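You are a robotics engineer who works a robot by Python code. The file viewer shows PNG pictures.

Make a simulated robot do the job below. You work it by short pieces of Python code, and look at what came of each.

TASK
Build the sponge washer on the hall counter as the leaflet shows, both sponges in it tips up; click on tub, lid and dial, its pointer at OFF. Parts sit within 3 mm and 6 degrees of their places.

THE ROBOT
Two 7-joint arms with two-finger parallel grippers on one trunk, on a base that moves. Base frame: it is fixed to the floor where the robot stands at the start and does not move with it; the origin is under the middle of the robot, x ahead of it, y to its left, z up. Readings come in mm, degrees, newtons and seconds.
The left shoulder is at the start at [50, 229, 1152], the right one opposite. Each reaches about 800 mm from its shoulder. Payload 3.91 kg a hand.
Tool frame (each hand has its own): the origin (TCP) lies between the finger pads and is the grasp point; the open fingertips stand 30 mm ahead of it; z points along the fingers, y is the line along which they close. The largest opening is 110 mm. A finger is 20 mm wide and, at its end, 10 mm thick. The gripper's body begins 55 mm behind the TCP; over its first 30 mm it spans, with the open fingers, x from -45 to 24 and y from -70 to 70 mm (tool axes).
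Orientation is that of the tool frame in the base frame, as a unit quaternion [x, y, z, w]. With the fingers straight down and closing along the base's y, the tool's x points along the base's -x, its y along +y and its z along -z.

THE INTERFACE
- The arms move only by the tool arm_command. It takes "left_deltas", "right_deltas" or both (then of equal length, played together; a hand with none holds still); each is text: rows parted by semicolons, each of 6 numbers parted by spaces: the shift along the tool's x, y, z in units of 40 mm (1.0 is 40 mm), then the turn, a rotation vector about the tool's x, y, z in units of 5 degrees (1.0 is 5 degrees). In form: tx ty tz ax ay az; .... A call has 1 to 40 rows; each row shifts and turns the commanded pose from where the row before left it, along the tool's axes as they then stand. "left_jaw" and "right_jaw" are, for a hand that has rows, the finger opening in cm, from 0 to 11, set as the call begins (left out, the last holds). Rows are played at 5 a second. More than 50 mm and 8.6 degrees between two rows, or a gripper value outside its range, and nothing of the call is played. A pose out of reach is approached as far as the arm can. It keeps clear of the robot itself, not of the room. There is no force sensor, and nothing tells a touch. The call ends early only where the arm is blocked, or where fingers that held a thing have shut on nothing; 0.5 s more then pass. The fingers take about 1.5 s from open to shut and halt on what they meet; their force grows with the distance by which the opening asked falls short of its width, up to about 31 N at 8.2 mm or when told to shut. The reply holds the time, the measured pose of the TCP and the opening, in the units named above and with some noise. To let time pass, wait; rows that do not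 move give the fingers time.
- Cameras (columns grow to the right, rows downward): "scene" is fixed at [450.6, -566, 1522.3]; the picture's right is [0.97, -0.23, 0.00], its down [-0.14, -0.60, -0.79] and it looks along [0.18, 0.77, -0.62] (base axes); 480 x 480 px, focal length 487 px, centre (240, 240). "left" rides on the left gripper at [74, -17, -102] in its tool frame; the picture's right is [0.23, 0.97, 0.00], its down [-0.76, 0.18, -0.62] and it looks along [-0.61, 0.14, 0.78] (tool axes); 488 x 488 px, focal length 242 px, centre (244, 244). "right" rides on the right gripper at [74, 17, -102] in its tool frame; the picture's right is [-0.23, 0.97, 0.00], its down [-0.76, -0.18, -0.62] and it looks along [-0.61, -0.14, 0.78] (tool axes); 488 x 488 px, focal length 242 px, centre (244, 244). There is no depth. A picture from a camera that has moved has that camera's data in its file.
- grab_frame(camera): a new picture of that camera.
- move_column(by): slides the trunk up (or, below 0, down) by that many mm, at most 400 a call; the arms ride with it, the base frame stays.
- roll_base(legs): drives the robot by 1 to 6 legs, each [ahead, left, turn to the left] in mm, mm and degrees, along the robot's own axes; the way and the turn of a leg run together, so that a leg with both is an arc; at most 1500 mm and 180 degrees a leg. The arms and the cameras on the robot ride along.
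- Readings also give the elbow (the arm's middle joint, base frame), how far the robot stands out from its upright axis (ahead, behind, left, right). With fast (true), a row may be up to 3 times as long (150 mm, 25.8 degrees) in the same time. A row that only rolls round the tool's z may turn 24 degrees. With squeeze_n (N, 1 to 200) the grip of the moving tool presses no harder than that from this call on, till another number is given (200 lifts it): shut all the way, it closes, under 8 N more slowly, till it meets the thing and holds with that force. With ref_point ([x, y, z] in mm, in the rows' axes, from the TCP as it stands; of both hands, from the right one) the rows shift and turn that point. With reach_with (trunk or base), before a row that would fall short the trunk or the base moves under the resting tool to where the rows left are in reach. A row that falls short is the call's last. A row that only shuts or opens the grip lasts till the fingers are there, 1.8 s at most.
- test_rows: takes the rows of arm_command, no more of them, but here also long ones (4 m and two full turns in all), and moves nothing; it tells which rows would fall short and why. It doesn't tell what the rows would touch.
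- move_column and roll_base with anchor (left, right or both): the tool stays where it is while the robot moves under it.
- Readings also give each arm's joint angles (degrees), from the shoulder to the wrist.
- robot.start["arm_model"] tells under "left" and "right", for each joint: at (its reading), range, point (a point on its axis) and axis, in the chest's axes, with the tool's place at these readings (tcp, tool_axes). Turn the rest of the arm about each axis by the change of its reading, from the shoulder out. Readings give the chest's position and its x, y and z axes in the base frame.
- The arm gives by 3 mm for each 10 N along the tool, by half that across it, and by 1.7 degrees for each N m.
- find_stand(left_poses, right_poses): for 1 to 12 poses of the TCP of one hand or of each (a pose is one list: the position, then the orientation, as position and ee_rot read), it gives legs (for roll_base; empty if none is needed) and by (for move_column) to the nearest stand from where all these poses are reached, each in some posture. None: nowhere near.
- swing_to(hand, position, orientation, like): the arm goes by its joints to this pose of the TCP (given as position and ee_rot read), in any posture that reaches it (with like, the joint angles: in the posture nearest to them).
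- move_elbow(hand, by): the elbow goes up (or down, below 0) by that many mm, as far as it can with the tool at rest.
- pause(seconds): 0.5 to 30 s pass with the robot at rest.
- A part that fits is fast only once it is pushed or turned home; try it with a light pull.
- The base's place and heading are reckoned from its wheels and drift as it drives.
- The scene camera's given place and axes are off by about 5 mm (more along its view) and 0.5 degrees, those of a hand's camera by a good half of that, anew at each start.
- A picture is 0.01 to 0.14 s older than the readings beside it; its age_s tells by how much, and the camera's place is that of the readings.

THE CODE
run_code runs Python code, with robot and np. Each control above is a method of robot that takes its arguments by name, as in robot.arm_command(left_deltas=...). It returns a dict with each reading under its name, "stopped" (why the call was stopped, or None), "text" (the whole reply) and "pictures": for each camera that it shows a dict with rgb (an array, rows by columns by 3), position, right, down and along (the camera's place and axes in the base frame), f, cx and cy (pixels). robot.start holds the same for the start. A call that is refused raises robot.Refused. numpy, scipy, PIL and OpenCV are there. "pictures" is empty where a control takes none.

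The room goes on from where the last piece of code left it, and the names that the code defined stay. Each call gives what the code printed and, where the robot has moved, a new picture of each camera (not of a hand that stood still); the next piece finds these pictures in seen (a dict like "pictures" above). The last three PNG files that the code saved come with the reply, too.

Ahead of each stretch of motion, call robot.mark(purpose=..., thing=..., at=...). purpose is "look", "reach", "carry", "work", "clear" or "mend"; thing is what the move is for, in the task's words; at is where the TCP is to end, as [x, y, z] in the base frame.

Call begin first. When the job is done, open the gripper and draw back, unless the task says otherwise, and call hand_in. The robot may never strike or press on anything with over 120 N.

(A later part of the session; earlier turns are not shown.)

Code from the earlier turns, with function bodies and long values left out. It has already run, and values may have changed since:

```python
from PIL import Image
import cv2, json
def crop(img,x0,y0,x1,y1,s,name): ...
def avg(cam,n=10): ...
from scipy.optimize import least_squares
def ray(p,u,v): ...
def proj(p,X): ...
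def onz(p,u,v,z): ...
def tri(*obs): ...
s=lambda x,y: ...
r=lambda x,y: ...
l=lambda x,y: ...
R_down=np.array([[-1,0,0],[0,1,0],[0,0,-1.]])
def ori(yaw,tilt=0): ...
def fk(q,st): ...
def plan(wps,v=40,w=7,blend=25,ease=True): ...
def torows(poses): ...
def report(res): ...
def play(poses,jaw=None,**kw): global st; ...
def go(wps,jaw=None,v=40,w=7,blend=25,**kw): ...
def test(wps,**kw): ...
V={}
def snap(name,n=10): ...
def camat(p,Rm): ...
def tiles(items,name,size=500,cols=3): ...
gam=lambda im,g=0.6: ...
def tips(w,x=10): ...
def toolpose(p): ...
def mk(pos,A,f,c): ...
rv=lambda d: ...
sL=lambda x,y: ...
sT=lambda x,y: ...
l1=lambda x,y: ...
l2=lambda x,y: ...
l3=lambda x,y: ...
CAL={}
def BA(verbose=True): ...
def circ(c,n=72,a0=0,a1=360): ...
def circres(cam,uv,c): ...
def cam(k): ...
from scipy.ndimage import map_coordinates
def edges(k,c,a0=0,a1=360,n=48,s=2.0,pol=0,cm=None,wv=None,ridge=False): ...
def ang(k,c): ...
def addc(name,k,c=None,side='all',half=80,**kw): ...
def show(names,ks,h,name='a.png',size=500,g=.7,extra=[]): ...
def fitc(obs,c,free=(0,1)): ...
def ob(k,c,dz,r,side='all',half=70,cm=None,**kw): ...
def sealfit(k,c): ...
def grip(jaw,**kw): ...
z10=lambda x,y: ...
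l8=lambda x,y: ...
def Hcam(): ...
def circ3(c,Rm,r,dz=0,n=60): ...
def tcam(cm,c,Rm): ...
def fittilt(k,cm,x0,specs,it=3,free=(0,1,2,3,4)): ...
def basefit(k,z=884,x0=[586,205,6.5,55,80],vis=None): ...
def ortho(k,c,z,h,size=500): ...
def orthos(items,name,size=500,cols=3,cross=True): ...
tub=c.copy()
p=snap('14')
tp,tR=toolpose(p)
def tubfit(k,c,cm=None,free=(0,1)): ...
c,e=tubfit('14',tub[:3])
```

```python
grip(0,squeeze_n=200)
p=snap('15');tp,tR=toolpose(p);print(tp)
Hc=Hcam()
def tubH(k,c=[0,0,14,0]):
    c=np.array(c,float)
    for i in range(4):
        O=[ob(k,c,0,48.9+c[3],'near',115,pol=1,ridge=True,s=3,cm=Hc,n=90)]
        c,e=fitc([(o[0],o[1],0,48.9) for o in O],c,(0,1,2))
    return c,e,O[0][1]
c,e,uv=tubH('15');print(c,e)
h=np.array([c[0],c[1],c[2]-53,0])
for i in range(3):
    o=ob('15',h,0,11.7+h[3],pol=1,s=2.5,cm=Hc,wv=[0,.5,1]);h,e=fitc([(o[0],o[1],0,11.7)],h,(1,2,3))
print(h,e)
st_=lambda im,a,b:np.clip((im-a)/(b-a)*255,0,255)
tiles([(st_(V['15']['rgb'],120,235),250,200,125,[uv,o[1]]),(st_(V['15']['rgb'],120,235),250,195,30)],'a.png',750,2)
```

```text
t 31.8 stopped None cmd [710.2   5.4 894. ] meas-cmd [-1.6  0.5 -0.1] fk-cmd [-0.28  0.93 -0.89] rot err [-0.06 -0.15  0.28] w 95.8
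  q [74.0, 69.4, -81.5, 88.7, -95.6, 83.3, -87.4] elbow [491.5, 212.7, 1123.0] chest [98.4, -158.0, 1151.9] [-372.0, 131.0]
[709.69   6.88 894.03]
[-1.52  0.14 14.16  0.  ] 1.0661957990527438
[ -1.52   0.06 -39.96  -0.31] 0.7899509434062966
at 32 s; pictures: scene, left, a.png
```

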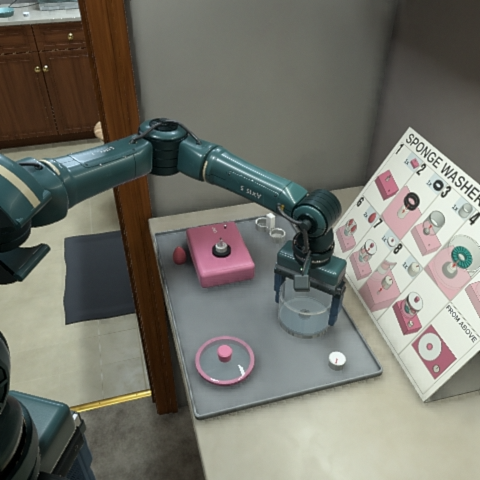

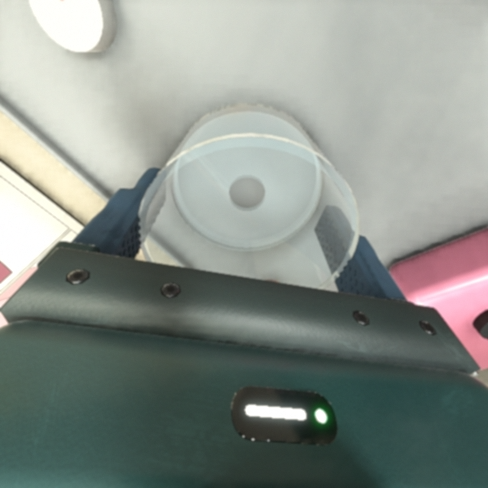

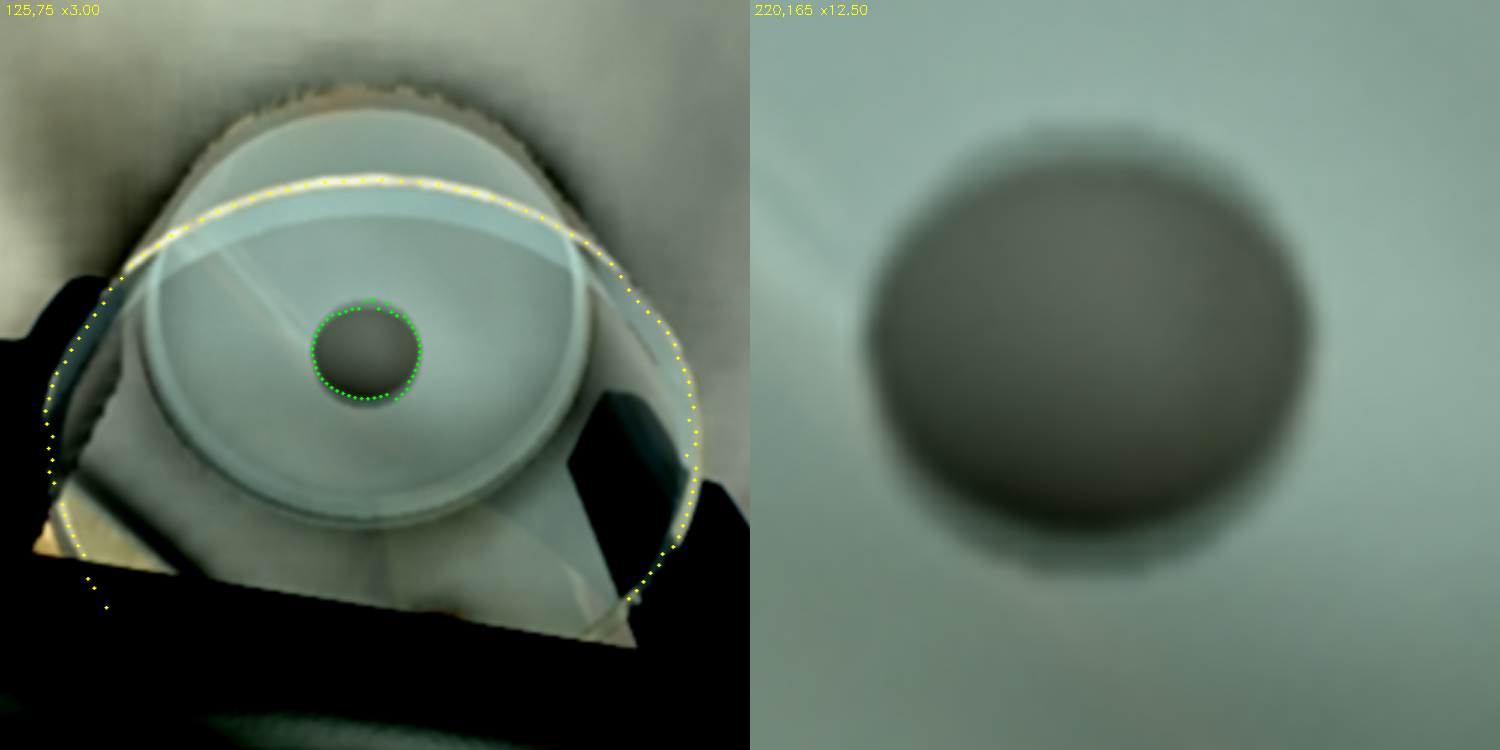

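```python
robot.mark(purpose='carry',thing='tub',at=[589,181.6,935])
go([([708,8,965],ori(45)),([600,168,1005],ori(45)),([590.2,182.2,980],ori(45))],v=36,blend=35)
p=snap('16');tp,tR=toolpose(p);print(tp)
c,e,uv=tubH('16');print(c,e)
tc=tp+tR@R_down@np.array([c[0],c[1],c[2]-56.1]);print(tc)
show([[[588,180.6,893,20],[588,180.6,887,20],[588,180.6,903,11],[*tc,12]]],['s16','16'],1.4,size=750)
```

```text
t 34.4 stopped None cmd [590.2 182.2 980. ] meas-cmd [-2.3 -0.6 -0.2] fk-cmd [-2.03 -1.26  0.59] rot err [-0.06 -0.15  0.28] w 95.8
  q [82.5, 108.5, -81.2, 111.9, -87.2, 90.6, -103.1] elbow [319.2, 319.9, 1166.9] chest [97.8, -158.2, 1152.7] [-372.0, 131.0]
[588.44 181.28 980.55]
[-1.19  0.39 14.53  0.  ] 1.464154602872866
[587.43 180.69 938.98]
at 34 s; pictures: scene, left, a.png
```

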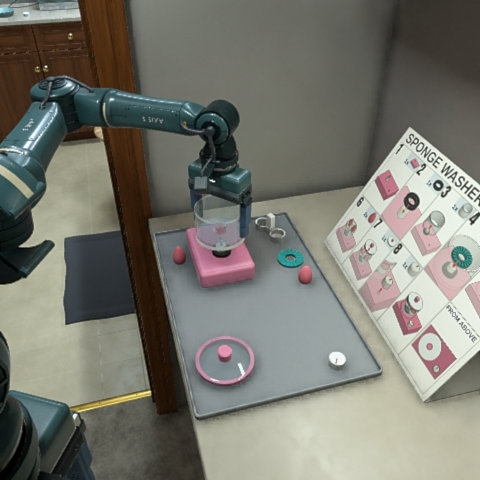

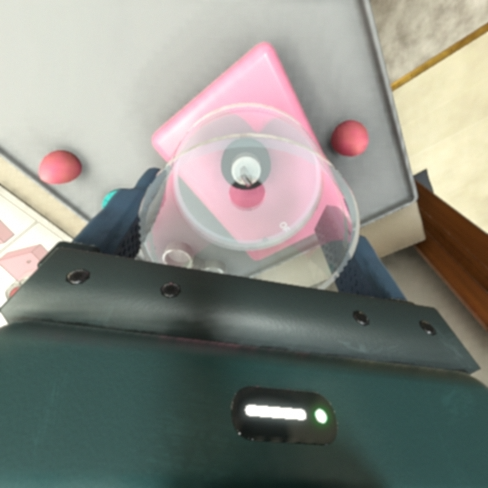

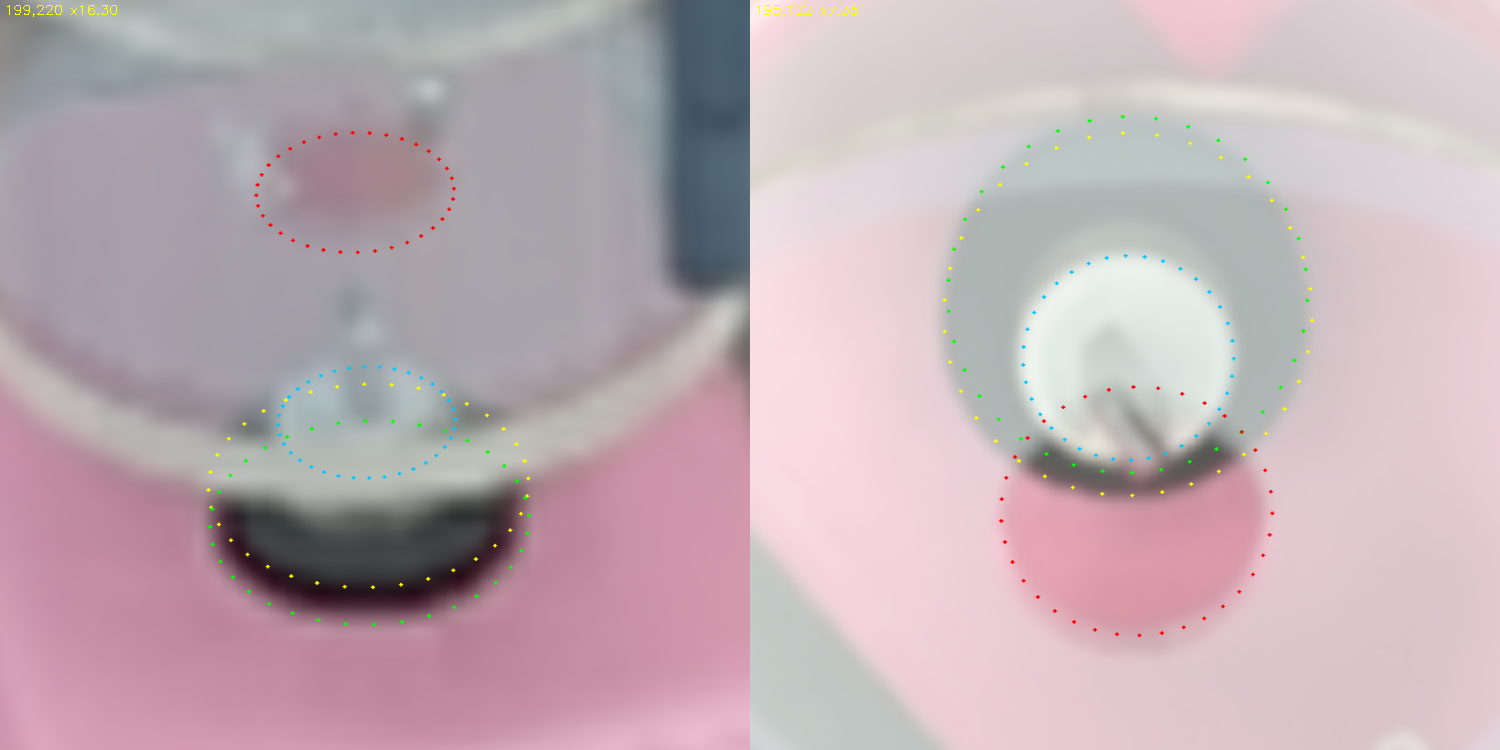

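```python
go([([590.4,182.1,950],ori(45))],v=10)
p=snap('17');tp,tR=toolpose(p);print(tp)
tc=tp+tR@R_down@np.array([-1.5,.1,-42]);print(tc)
def hubfit(k,c=[588,180.6,903.5]):
    c=np.array(c,float)
    for i in range(3):
        c,e=fitc([ob(k,c,0,11.2,'near',140,pol=-1,s=2,wv=[0,1,0])],c)
    c2=np.array([c[0],c[1],893.])
    for i in range(3):
        c2,e2=fitc([ob(k,c2,0,20,'far',80,pol=1,s=2,wv=[1,0,0]),ob(k,c2,-6,20,'near',80,pol=1,s=2,wv=[1,0,0])],c2)
    return c,e,c2,e2
print(hubfit('17'),hubfit('16'))
show([[[588,180.6,893,20],[588,180.6,887,20],[588,180.6,903,11],[*tc,12]]],['s17','17'],1.4,size=750)
```

```text
t 35.7 stopped None cmd [590.4 182.1 950. ] meas-cmd [-1.6 -1.1 -0.9] fk-cmd [-1.89 -0.27  0.41] rot err [-0.06 -0.15  0.28] w 95.8
  q [80.1, 108.4, -85.1, 111.8, -88.8, 84.6, -103.1] elbow [325.9, 321.0, 1165.8] chest [97.9, -158.2, 1152.7] [-372.0, 131.0]
[588.91 181.7  950.29]
[587.86 180.69 908.29]
(array([587.87, 180.71, 903.5 ]), np.float64(0.21640773673055783), array([588.05, 180.81, 893.  ]), np.float64(0.455095697997331)) (array([588.18, 180.4 , 903.5 ]), np.float64(0.12163468342807873), array([588.44, 180.58, 893.  ]), np.float64(0.3292979353459302))
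at 36 s; pictures: scene, left, a.png
```

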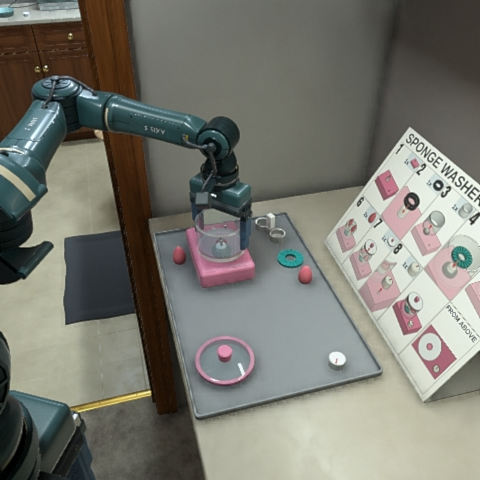

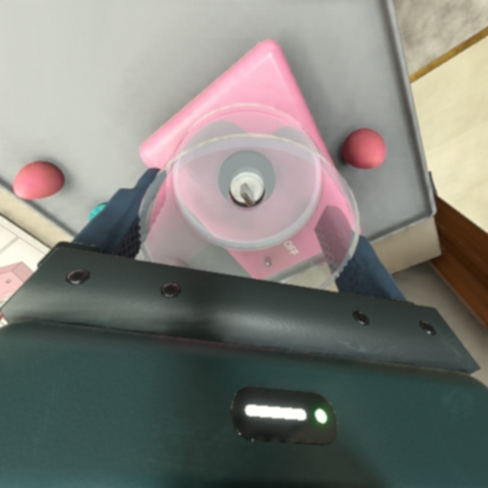

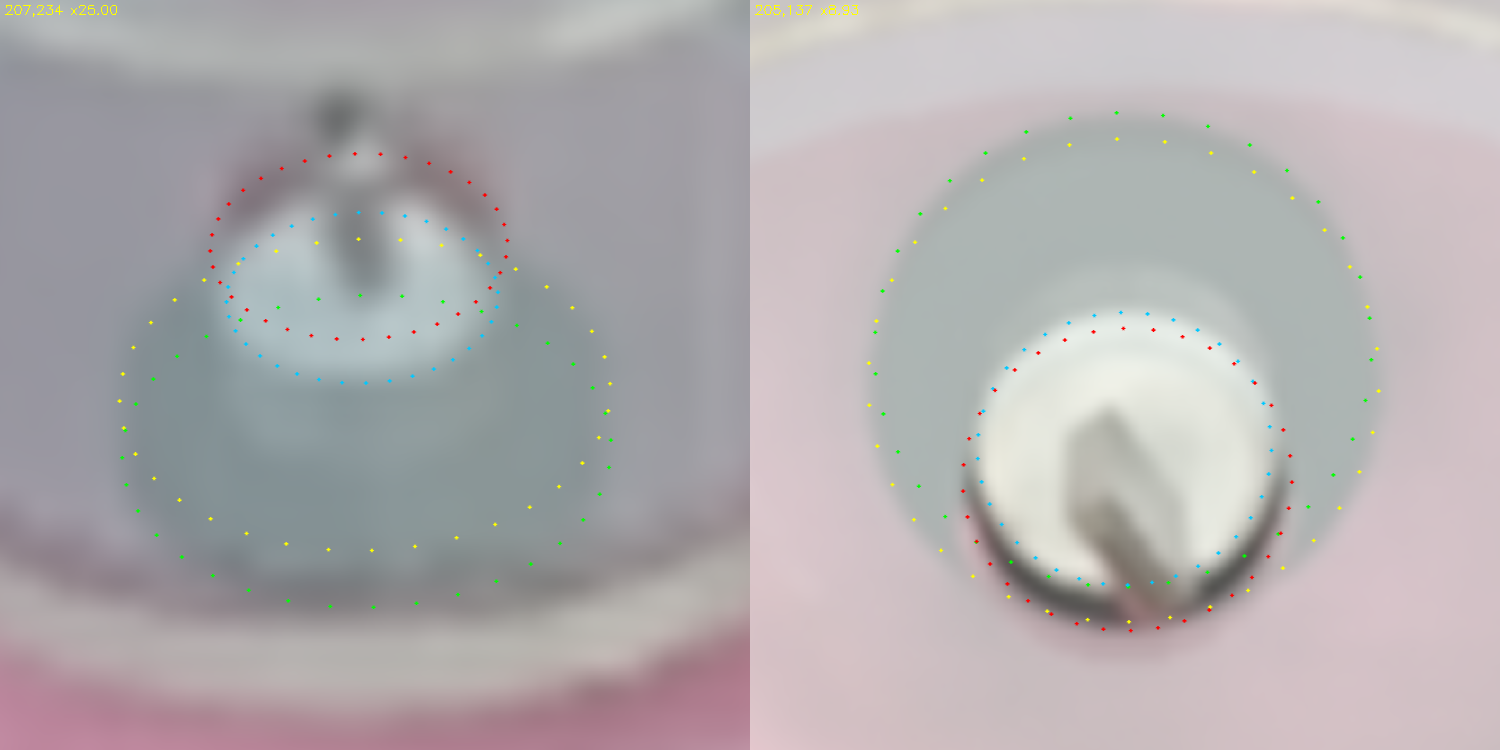

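```python
robot.mark(purpose='work',thing='tub',at=[589,181.6,935])
go([([590.4,182.1,932],ori(45))],v=5)
p=snap('18');tp,tR=toolpose(p);print(tp)
print(hubfit('18'),tubH('18')[:2])
tc=tp+tR@R_down@np.array([-1.5,.1,-42]);print(tc)
show([[[588,180.6,893,20],[588,180.6,887,50],[588,180.6,903,11],[588,180.6,949.2,48.9]]],['s18','18'],1.1,size=750)
```

```text
t 37.2 stopped None cmd [590.4 182.1 932. ] meas-cmd [-1.2  0.1  4. ] fk-cmd [-2.08 -0.66  3.89] rot err [-0.06 -0.15  0.28] w 95.8
  q [78.8, 107.9, -86.9, 111.5, -89.6, 81.6, -103.0] elbow [327.0, 321.5, 1171.2] chest [96.6, -158.1, 1152.5] [-372.0, 131.0]
[589.28 181.93 935.92]
(array([588.43, 180.94, 903.5 ]), np.float64(0.42851084263992356), array([588.75, 181.32, 893.  ]), np.float64(0.5647601919062674)) (array([-1.54,  0.14, 14.32,  0.  ]), np.float64(1.0354459654089978))
[588.27 180.92 893.92]
at 37 s; pictures: scene, left, a.png
```

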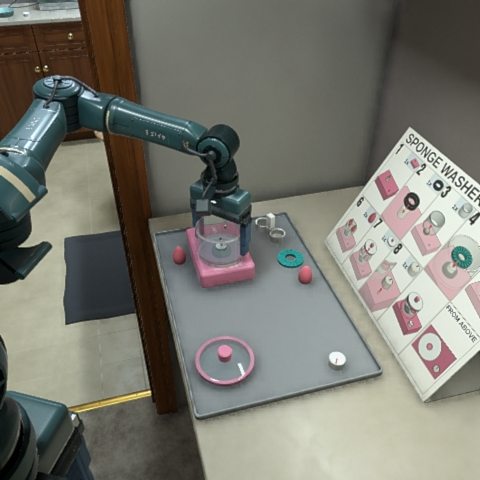

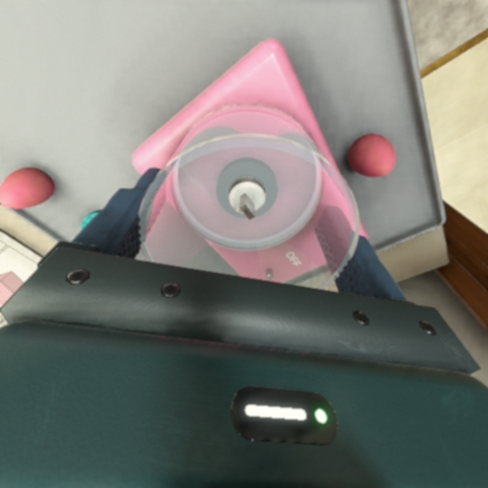

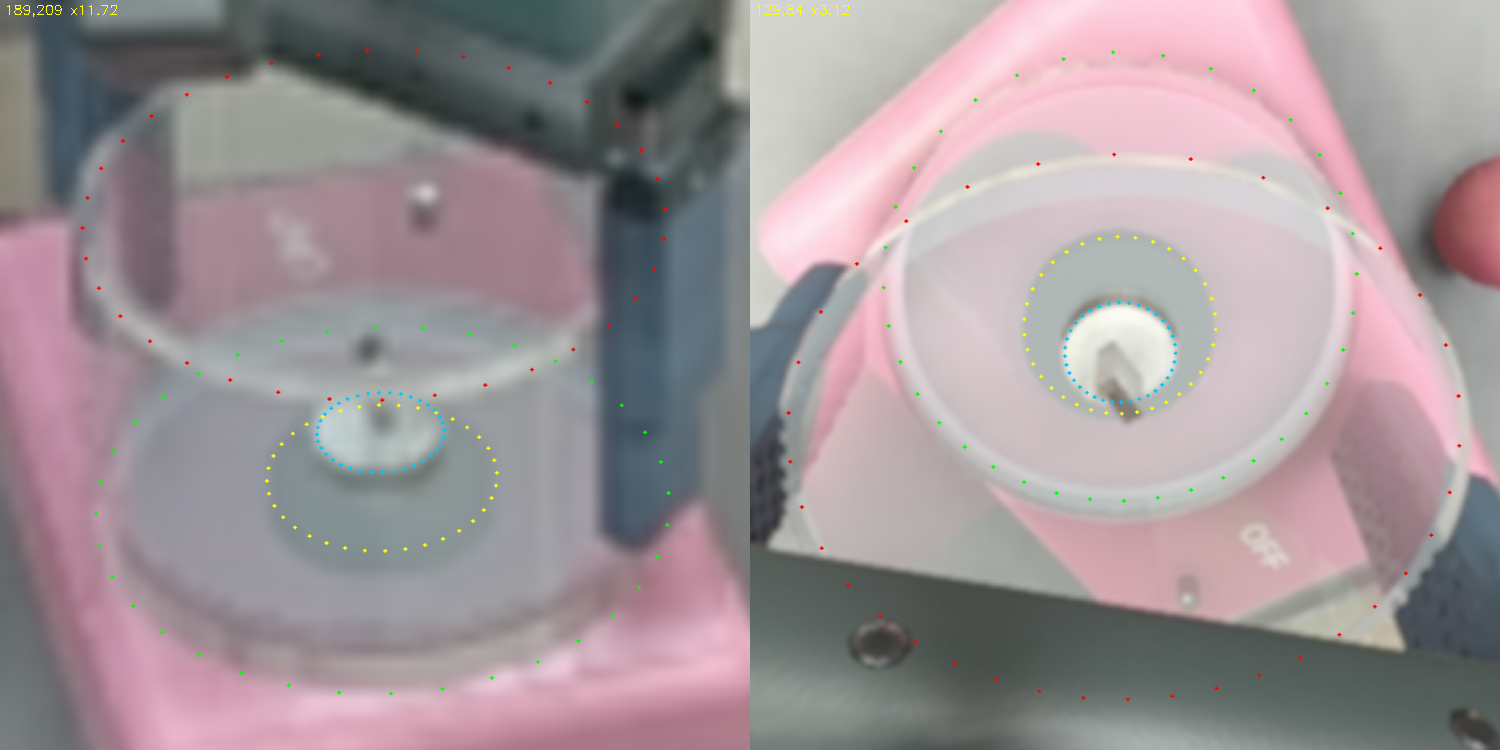

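```python
def shift(k0,k1,u,v,h):
    A=np.asarray(V[k0]['rgb'],float);B=np.asarray(V[k1]['rgb'],float);u=int(u);v=int(v)
    yy,xx=np.mgrid[max(v-h,0):min(v+h+1,A.shape[0]),max(u-h,0):min(u+h+1,A.shape[0])];a=A[yy,xx];a=a-a.mean((0,1));a/=a.std()
    def f(d):
        b=np.stack([map_coordinates(B[...,c],[yy+d[1],xx+d[0]],order=1,mode='nearest') for c in range(3)],-1);b=b-b.mean((0,1));return (b/b.std()-a).ravel()
    best=min([(np.sum(f([i,j])**2),i,j) for i in range(-4,5) for j in range(-4,5)])
    return least_squares(f,[best[1]+.1,best[2]+.1],diff_step=None,x_scale=1).x
go([([590.4,182.1,925],ori(45))],v=4)
p=snap('19');tp,tR=toolpose(p);print(tp)
print(hubfit('19'),tubH('19')[:2])
print('OFF',shift('18','19',293,258,10),'corner',shift('18','19',270,48,14),'sponge',shift('18','19',378,150,22),'hub',shift('18','19',247,198,10))
```

```text
t 38.1 stopped None cmd [590.4 182.1 925. ] meas-cmd [-1.2  0.1 11. ] fk-cmd [-1.62 -0.87 10.83] rot err [-0.06 -0.15  0.28] w 95.8
  q [78.7, 107.8, -86.9, 111.3, -89.6, 81.5, -103.1] elbow [328.2, 323.3, 1168.0] chest [96.1, -158.7, 1152.3] [-372.0, 131.0]
[589.45 181.87 935.91]
(array([588.6 , 180.88, 903.5 ]), np.float64(0.4496649062569767), array([588.92, 181.27, 893.  ]), np.float64(0.5654467695689185)) (array([-1.56,  0.17, 14.31,  0.  ]), np.float64(0.9899204224591756))
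OFF [-0.01  0.  ] corner [-0.    0.13] sponge [ 0.02 -0.  ] hub [ 0.04 -0.  ]
at 38 s; pictures: scene
```

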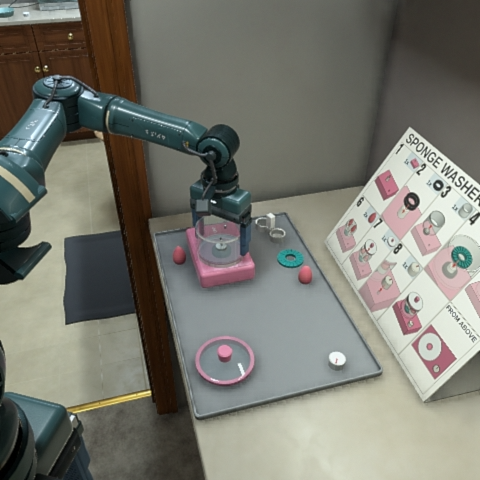

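```python
go([([590.4,182.1,939.3],ori(45))],v=6)
p=snap('20');tp,tR=toolpose(p);print(tp)
print(tubH('20')[:2])
print('OFF',shift('18','20',293,258,10),'corner',shift('18','20',270,48,14),'sponge',shift('18','20',378,150,22),'hub',shift('18','20',247,198,10))
print('scene base',shift('s18','s20',208,283,7),shift('s18','s20',250,275,7))
```

```text
t 39.4 stopped None cmd [590.4 182.1 939.3] meas-cmd [-1.8 -2.9 -0.9] fk-cmd [-1.24 -1.29 -1.2 ] rot err [-0.36 -0.03  0.18] w 95.8
  q [78.6, 108.2, -86.1, 111.9, -89.1, 82.1, -102.9] elbow [327.6, 322.8, 1166.4] chest [99.3, -157.3, 1152.0] [-372.0, 131.0]
[588.88 180.13 938.61]
(array([-1.55,  0.08, 14.38,  0.  ]), np.float64(1.1042439006396938))
OFF [-0.03  0.  ] corner [-0.07 -0.06] sponge [-1.66  0.77] hub [-0.04  0.  ]
scene base [-0.56 -0.33] [ 0.02 -0.3 ]
at 39 s; pictures: scene
```

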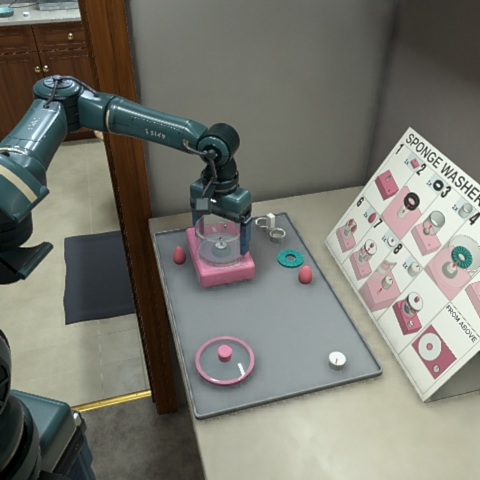

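```python
go([([590.4,182.4,935.3],ori(45))],v=5)
robot.mark(purpose='clear',thing='tub',at=[590,182,1000])
grip(110)
p=snap('21');print(toolpose(p)[0],hubfit('21'))
# finger side profile in plane x=+10
g=np.arange(-40,60,.1);gz=np.arange(-60,40,.1);Y,Z=np.meshgrid(g,gz);uv=proj(CAL['cams']['H'],np.stack([np.full_like(Y,10),-Y,Z],-1))-.5
im=gam(cv2.remap(V['3']['rgb'].astype(np.float32),uv[...,0].astype(np.float32),uv[...,1].astype(np.float32),cv2.INTER_LINEAR),.6).astype(np.uint8)
im[::100,::3]=(255,0,0);im[::3,::100]=(255,0,0);Image.fromarray(im).save('a.png')
c=np.array([734.7,170.5,851.3])
show([[[*c,28],[*c,12],[*c[:2],846,28],[*c[:2],846,12]]],['S','8','12'],1.2,'b.png')
```

```text
t 40.2 stopped None cmd [590.4 182.4 935.3] meas-cmd [-2.1 -0.5  0.1] fk-cmd [-0.7  -0.88  0.5 ] rot err [ 0.04 -0.11  0.18] w 95.8
  q [78.3, 108.1, -86.4, 111.8, -89.5, 81.5, -102.9] elbow [327.6, 322.8, 1166.4] chest [99.1, -157.5, 1152.3] [-372.0, 131.0]
t 40.8 stopped None cmd [590.4 182.4 935.3] meas-cmd [-1.9  0.  -0.4] fk-cmd [-0.57 -0.22 -0.37] rot err [ 0.04 -0.11  0.18] w 109.9
  q [78.2, 108.1, -86.5, 111.7, -89.6, 81.3, -102.9] elbow [324.9, 323.0, 1166.8] chest [98.9, -157.6, 1152.2] [-372.0, 131.0]
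[589.31 182.4  935.42] (array([588.3 , 181.49, 903.5 ]), np.float64(0.28634085524125635), array([588.62, 181.84, 893.  ]), np.float64(0.6535738119535622))
at 41 s; pictures: scene, left, a.png, b.png
```

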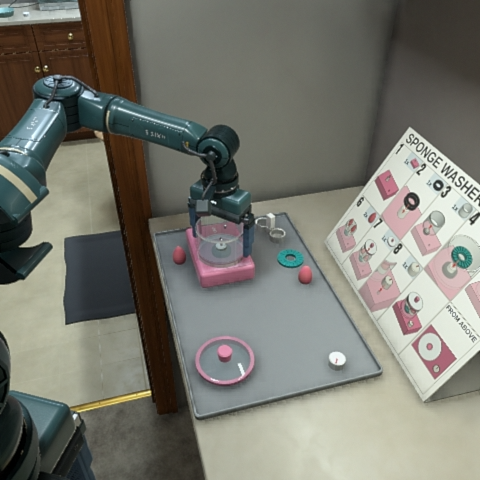

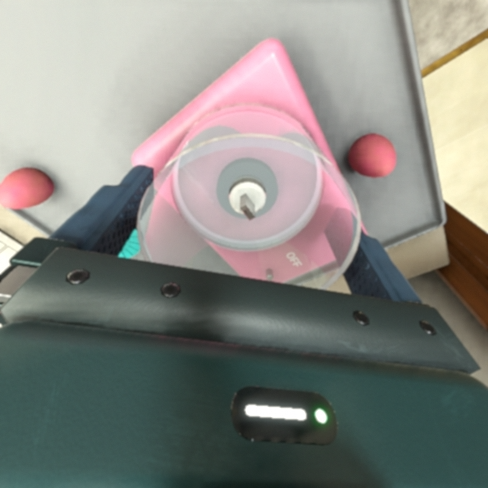

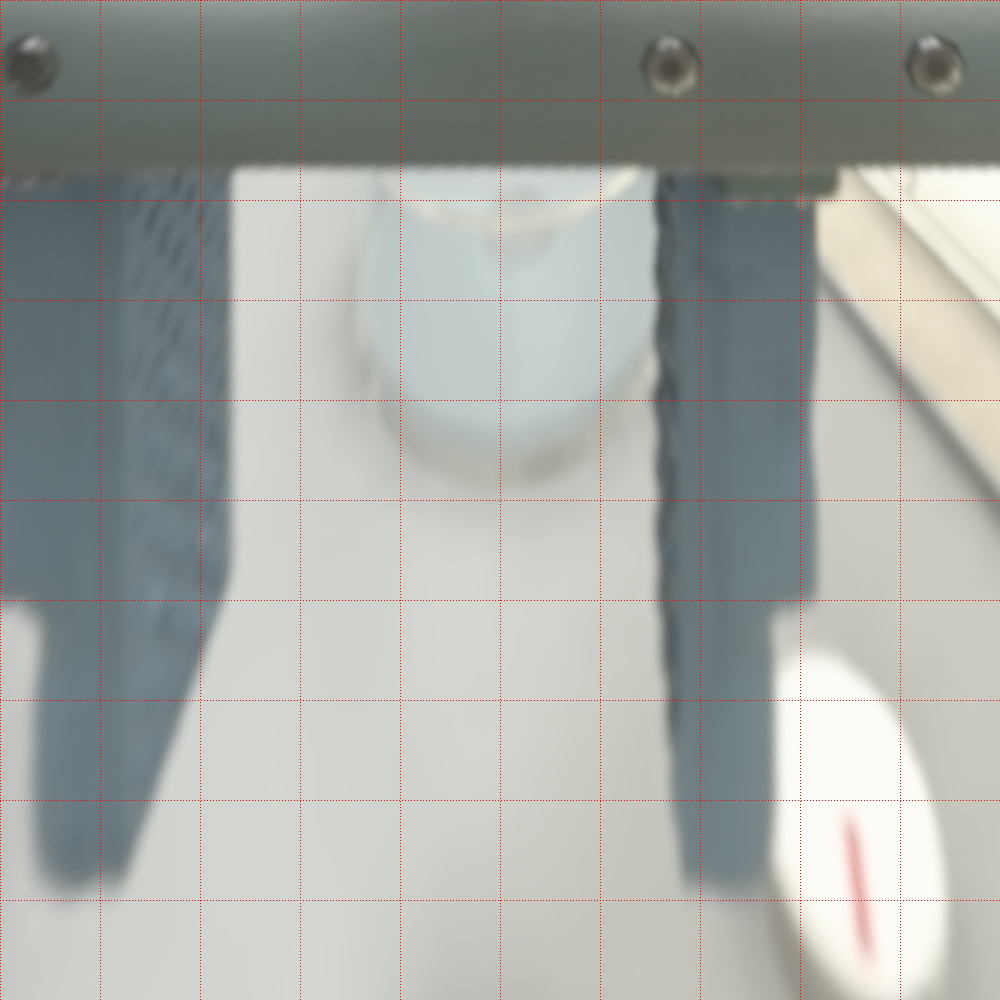

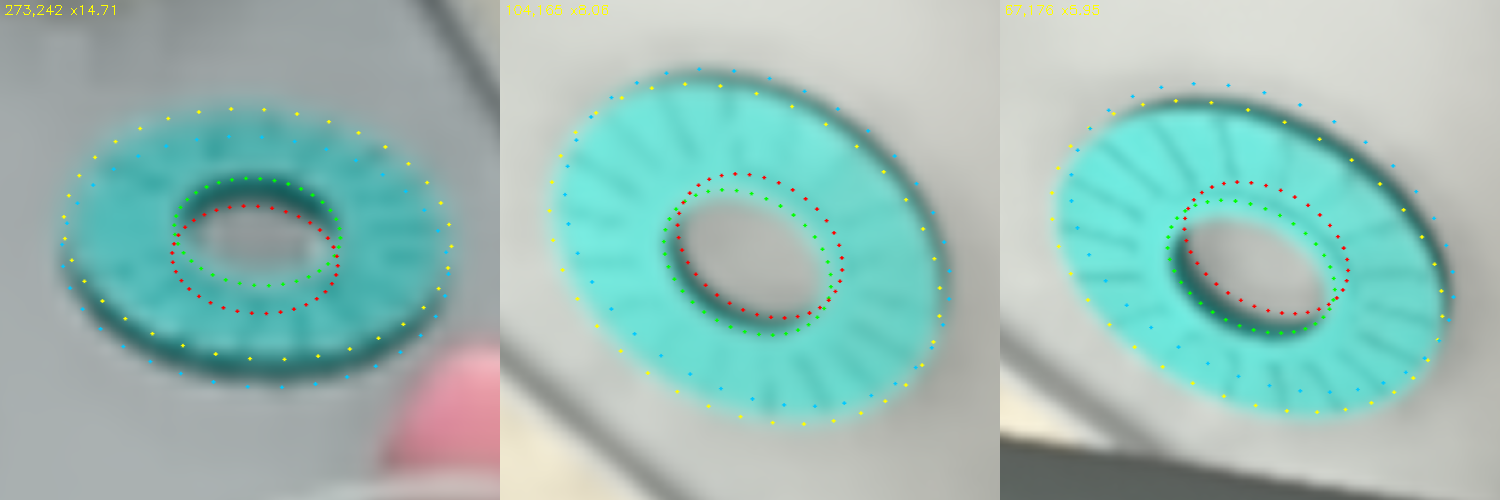

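```python
robot.mark(purpose='reach',thing='green scrub disc',at=[735,170.5,878])
go([([590.4,182.4,1005],ori(45)),([725,172,1000],ori(45)),([736,171,932],ori(45))],v=34,blend=22)
p=snap('22');tp,tR=toolpose(p);print(tp)
def discfit(k,c,cm=None,free=(0,1),R=27.8,r=11.6):
    c=np.array(c,float);w=[1,-.5,-.5]
    for i in range(3):
        c,e=fitc([ob(k,c,0,R,'far',55,pol=1,cm=cm,wv=w),ob(k,c,-5,R,'near',55,pol=1,cm=cm,wv=[1,0,0]),ob(k,c,-5,r,'far',60,pol=-1,cm=cm,wv=[1,0,0]),ob(k,c,0,r,'near',60,pol=-1,cm=cm,wv=w)],c,free)
    return c,e
c,e=discfit('22',[734.7,170.5,851]);print(c,e,discfit('22',c,free=(0,1,2)),discfit('s22',c))
show([[[*c,28],[*c,11.6],[*c[:2],846,28],[*c[:2],846,11.6]]],['s22','22'],1.2,size=700)
crop(p['rgb'],150,100,488,320,4,'b.png')
```

```text
t 43.3 stopped None cmd [736. 171. 932.] meas-cmd [-1.1 -0.8 -0.9] fk-cmd [-0.31 -0.98 -0.48] rot err [ 0.04 -0.11  0.18] w 109.9
  q [74.2, 81.9, -77.2, 75.2, -91.5, 86.6, -113.5] elbow [448.1, 257.1, 1139.2] chest [98.8, -157.6, 1152.2] [-372.0, 131.0]
[735.56 170.22 931.61]
[735.78 172.21 851.  ] 0.3851542932116063 (array([735.73, 172.11, 851.24]), np.float64(0.39045815754409136)) (array([735.07, 171.25, 851.  ]), np.float64(0.25511669261646724))
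at 43 s; pictures: scene, left, a.png, b.png
```

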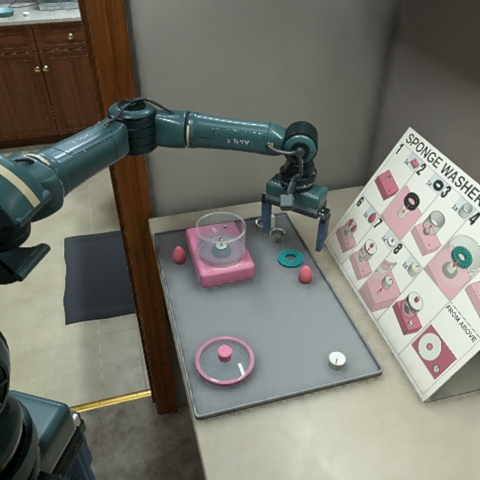

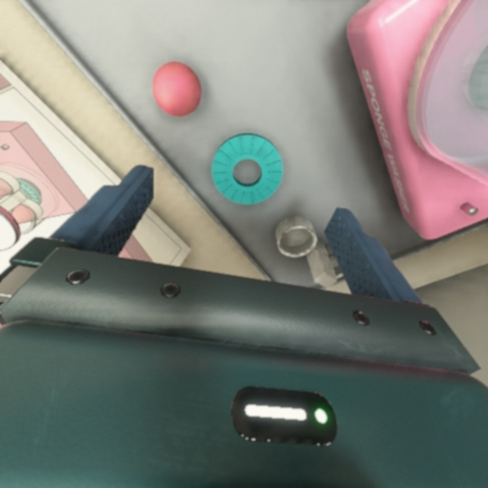

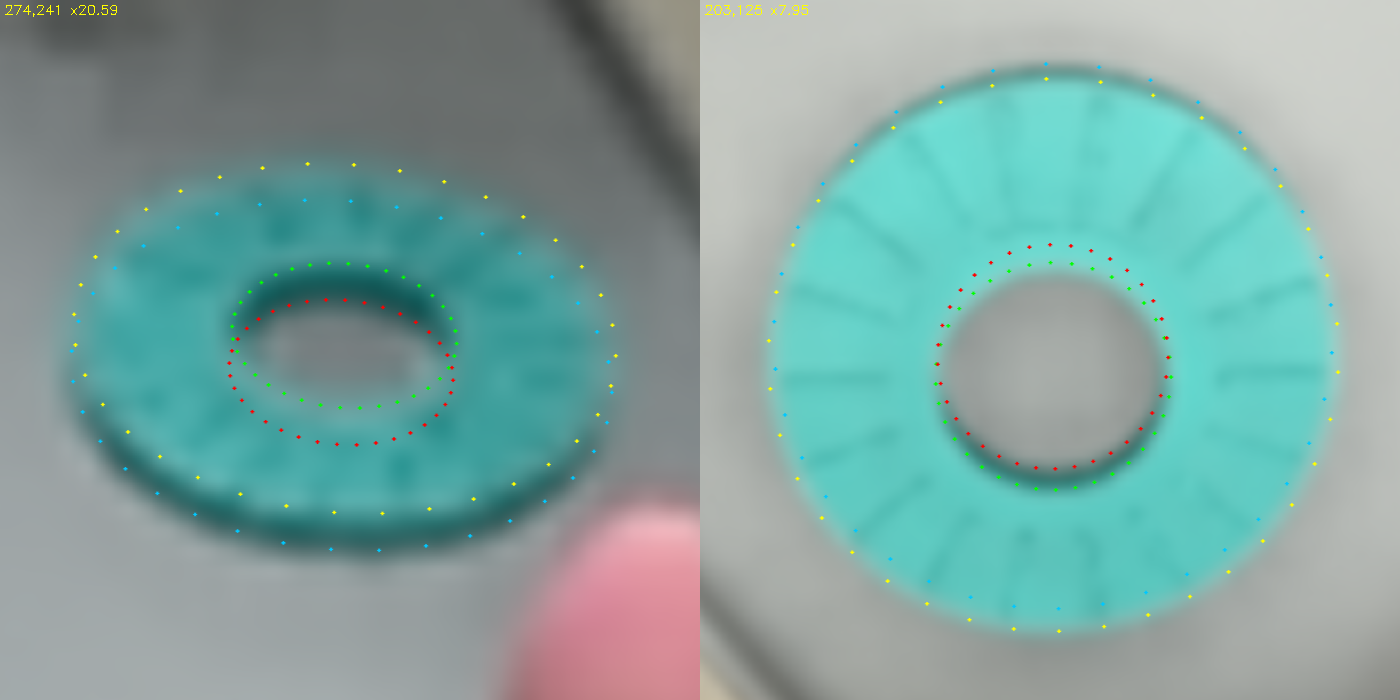

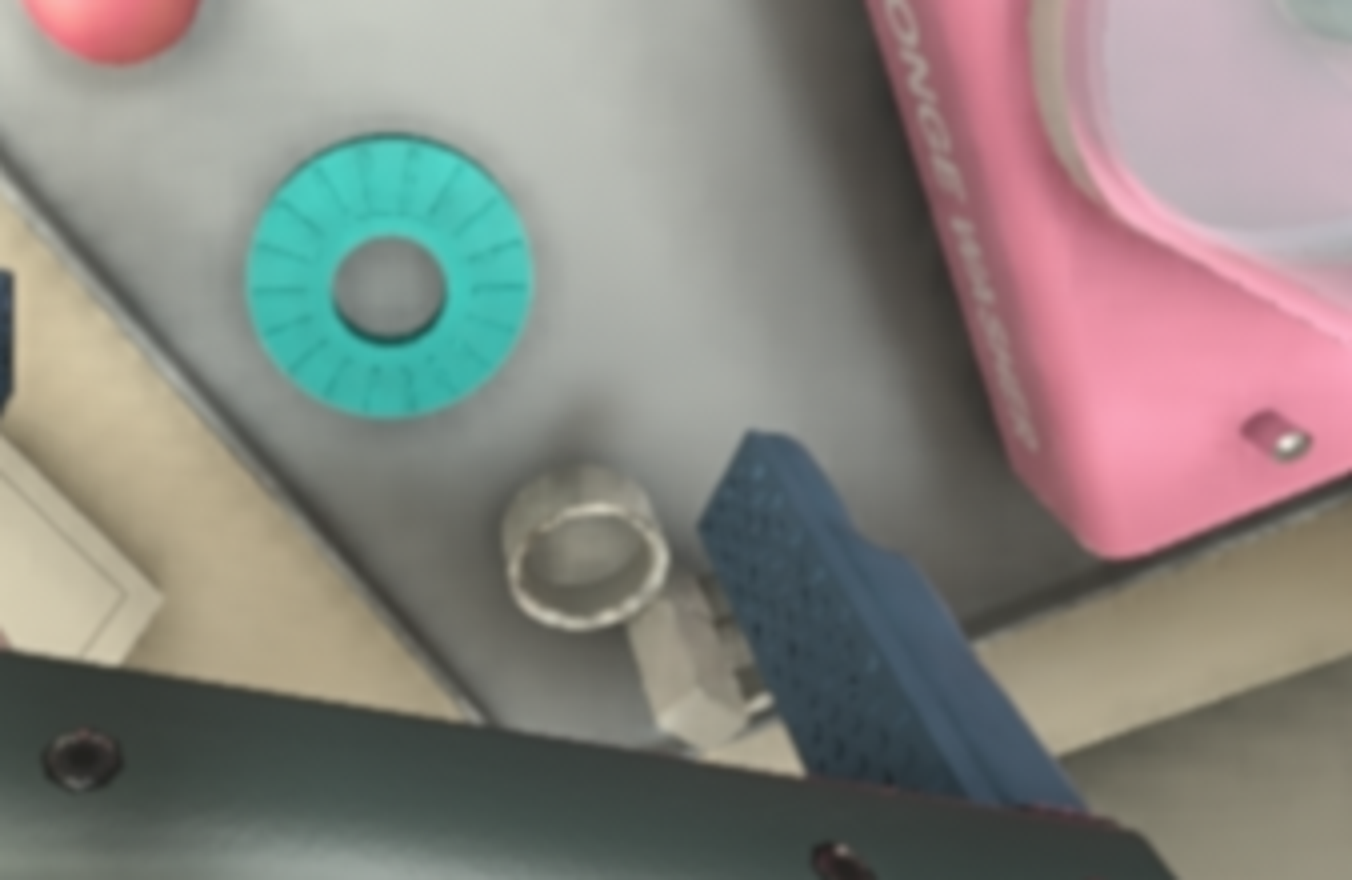

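```python
go([([736,172.6,915],ori(45)),([736,172.6,878.6],ori(45))],v=14,blend=6,jaw=70)
p=snap('23');tp,tR=toolpose(p);print(tp)
def discfit(k,c,cm=None,free=(0,1),R=27.8,r=11.5):
    c=np.array(c,float);w=[1,-.5,-.5]
    for i in range(3):
        c,e=fitc([ob(k,c,0,R,'far',55,pol=1,cm=cm,wv=w),ob(k,c,-6,R,'near',55,pol=1,cm=cm,wv=[1,0,0]),ob(k,c,-6,r,'far',60,pol=-1,cm=cm,wv=[1,0,0]),ob(k,c,0,r,'near',60,pol=-1,cm=cm,wv=w)],c,free)
    return c,e
print(discfit('23',[735.6,172,852]),discfit('23',[0,0,-27],Hc,(0,1,2)))
```

```text
t 44.8 stopped None cmd [736.  172.6 878.6] meas-cmd [-2.8 -0.2  1.1] fk-cmd [-1.61 -0.2   1.35] rot err [ 0.04 -0.11  0.18] w 69.9
  q [68.3, 80.8, -79.6, 73.5, -90.2, 78.3, -114.2] elbow [453.5, 257.2, 1131.8] chest [98.9, -157.6, 1152.2] [-372.0, 131.0]
[734.14 172.43 879.98]
(array([736.41, 172.16, 852.  ]), np.float64(0.2931035130284941)) (array([  1.54,  -1.69, -28.39]), np.float64(0.2774938478891417))
at 45 s; pictures: scene, left
```

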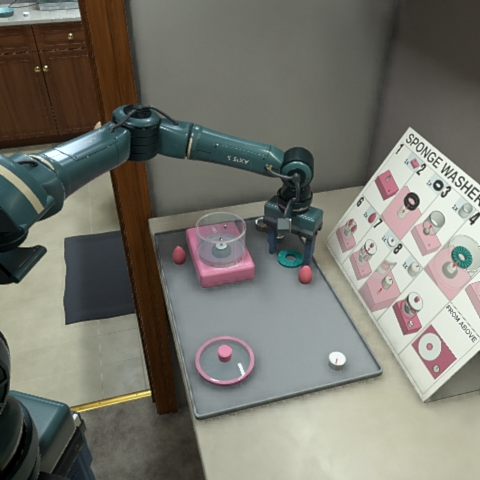

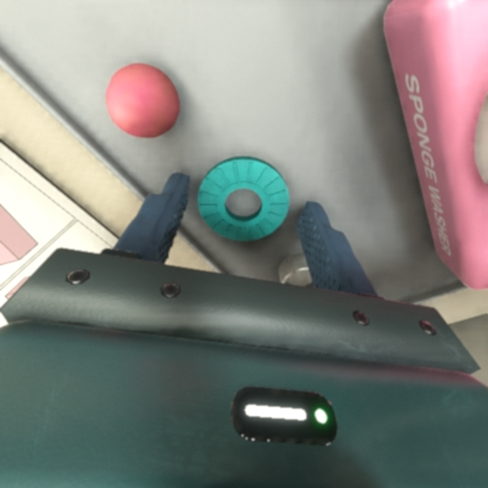

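```python
go([([738,172.5,876.8],ori(45))],v=8)
grip(0,squeeze_n=15)
p=snap('24');tp,tR=toolpose(p);print(tp)
print(discfit('24',[0,0,-27],Hc,(0,1,2)))
```

```text
t 45.5 stopped None cmd [738.  172.5 876.8] meas-cmd [-2.2  0.5  0.6] fk-cmd [-1.14  0.14  0.56] rot err [ 0.04 -0.11  0.18] w 69.9
  q [68.1, 80.2, -79.6, 72.5, -90.2, 78.1, -114.6] elbow [454.0, 257.7, 1131.3] chest [98.9, -157.6, 1152.2] [-372.0, 131.0]
t 46.7 stopped None cmd [738.  172.5 876.8] meas-cmd [-3.  -0.7  0.5] fk-cmd [-1.48 -0.99  0.55] rot err [ 0.04 -0.11  0.18] w 54.6
  q [68.1, 80.2, -79.6, 72.7, -90.2, 78.1, -114.5] elbow [454.0, 257.7, 1131.3] chest [98.9, -157.6, 1152.2] [-372.0, 131.0]
[736.22 172.12 877.64]
(array([  0.13,   0.1 , -26.31]), np.float64(0.28676198604657555))
at 47 s; pictures: scene, left
```

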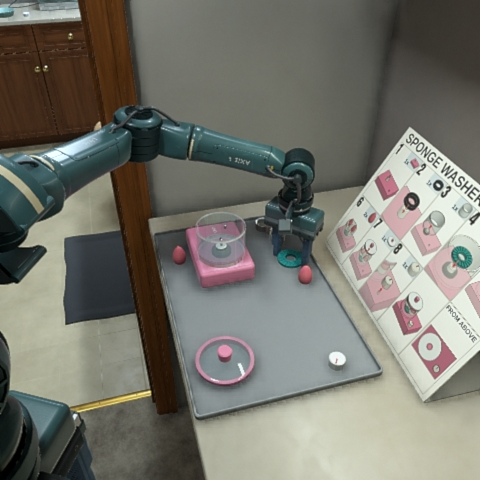

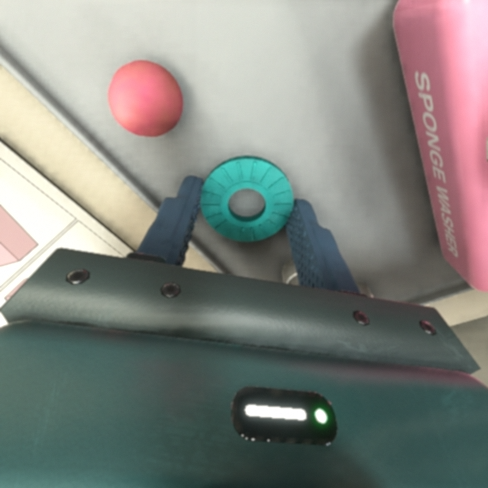

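```python
robot.mark(purpose='carry',thing='green scrub disc',at=[588.3,181.3,929])
go([([728,173,1008],ori(45)),([592,181.8,1012],ori(45)),([589.8,181.8,988],ori(45))],v=34,blend=35)
p=snap('25');tp,tR=toolpose(p);print(tp)
print(discfit('25',[0,0,-27],Hc,(0,1,2)))
def rimfit(k,c=[588.3,181.3,949.8],free=(0,1)):
    c=np.array(c,float)
    for i in range(3):c,e=fitc([ob(k,c,0,48.9,'near',70,pol=1,ridge=True,s=3,n=60,wv=[0,1,0])],c,free)
    return c,e
print(rimfit('25'))
show([[[588.3,181.3,893,20],[588.3,181.3,903,11],[588.3,181.3,949.8,48.9]]],['s25','25'],1.1,size=750)
```

```text
t 49.3 stopped None cmd [589.8 181.8 988. ] meas-cmd [-2.6 -0.6  1.4] fk-cmd [-0.93 -1.23  0.43] rot err [ 0.04 -0.11  0.28] w 54.6
  q [83.2, 108.4, -80.1, 112.0, -86.8, 92.3, -102.8] elbow [323.8, 322.0, 1165.1] chest [98.9, -157.6, 1152.0] [-372.0, 131.0]
[588.66 181.04 989.01]
(array([  0.42,   0.07, -27.29]), np.float64(0.46309528623123963))
(array([588.5, 181.2, 949.8]), np.float64(0.9494070011224155))
at 49 s; pictures: scene, left, a.png
```

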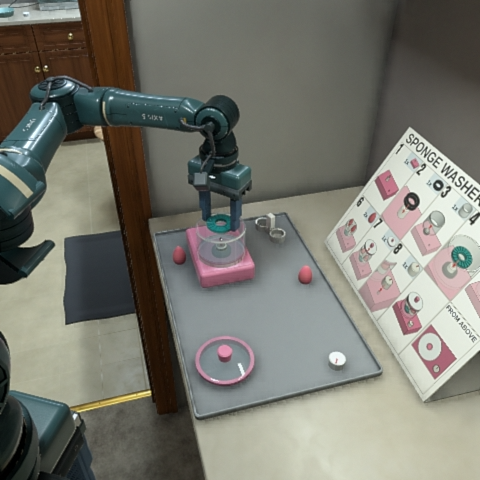

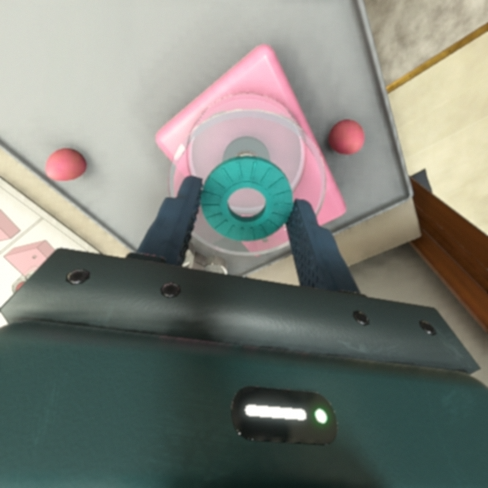

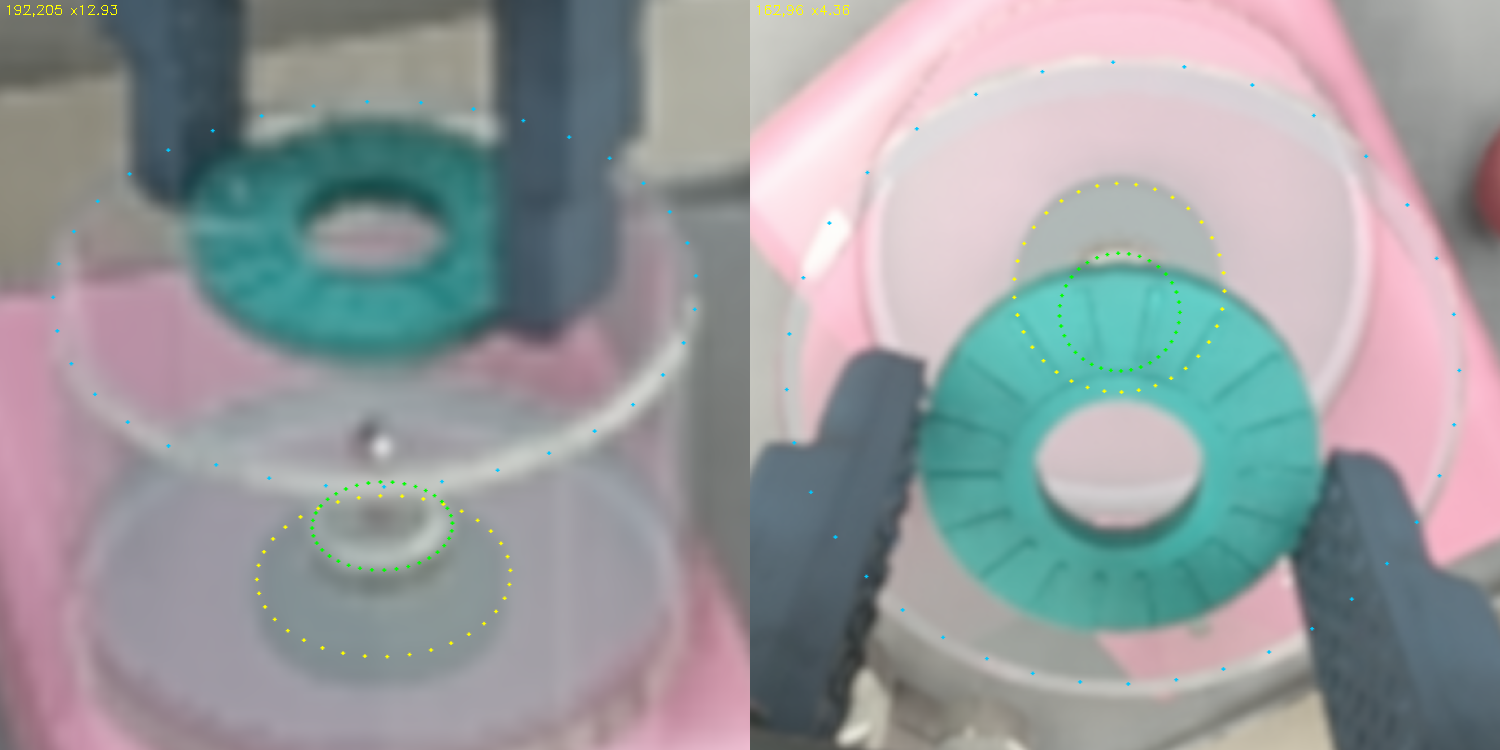

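```python
go([([589.5,181.7,940],ori(45))],v=10)
p=snap('26');tp,tR=toolpose(p);print(tp)
d,e=discfit('26',[0,0,-26.5],Hc,(0,1));dc=tp+tR@R_down@d;print(d,dc)
print(rimfit('26'),rimfit('26',free=(0,1,2)),rimfit('21'),rimfit('21',free=(0,1,2)))
print(basefit('26'),basefit('21'))
show([[[588.3,181.3,905,9],[588.3,181.3,903,11],[*dc[:2],dc[2]-6,11.5]]],['s26','26'],1.8,size=750)
```

```text
t 51.0 stopped None cmd [589.5 181.7 940. ] meas-cmd [-0.5  1.4  0.6] fk-cmd [0.48 0.68 0.15] rot err [ 0.04 -0.11  0.18] w 54.6
  q [79.3, 108.2, -86.3, 111.7, -89.4, 82.6, -103.0] elbow [325.3, 324.9, 1167.5] chest [98.9, -157.6, 1152.0] [-372.0, 131.0]
[589.74 182.75 940.9 ]
[  0.12   0.07 -26.5 ] [589.84 182.91 914.4 ]
(array([587.91, 181.72, 949.8 ]), np.float64(0.7028013985638053)) (array([587.97, 181.75, 949.4 ]), np.float64(0.6819926254294459)) (array([588.11, 181.35, 949.8 ]), np.float64(0.708932489041607)) (array([588.01, 181.11, 951.11]), np.float64(0.7249733903640139))
(array([586.9 , 202.11,   2.23,  55.28,  79.33]), 82, np.float64(0.06572036398296177)) (array([586.68, 202.04,   2.29,  55.17,  79.3 ]), 80, np.float64(0.08082677532910054))
at 51 s; pictures: scene, left, a.png
```

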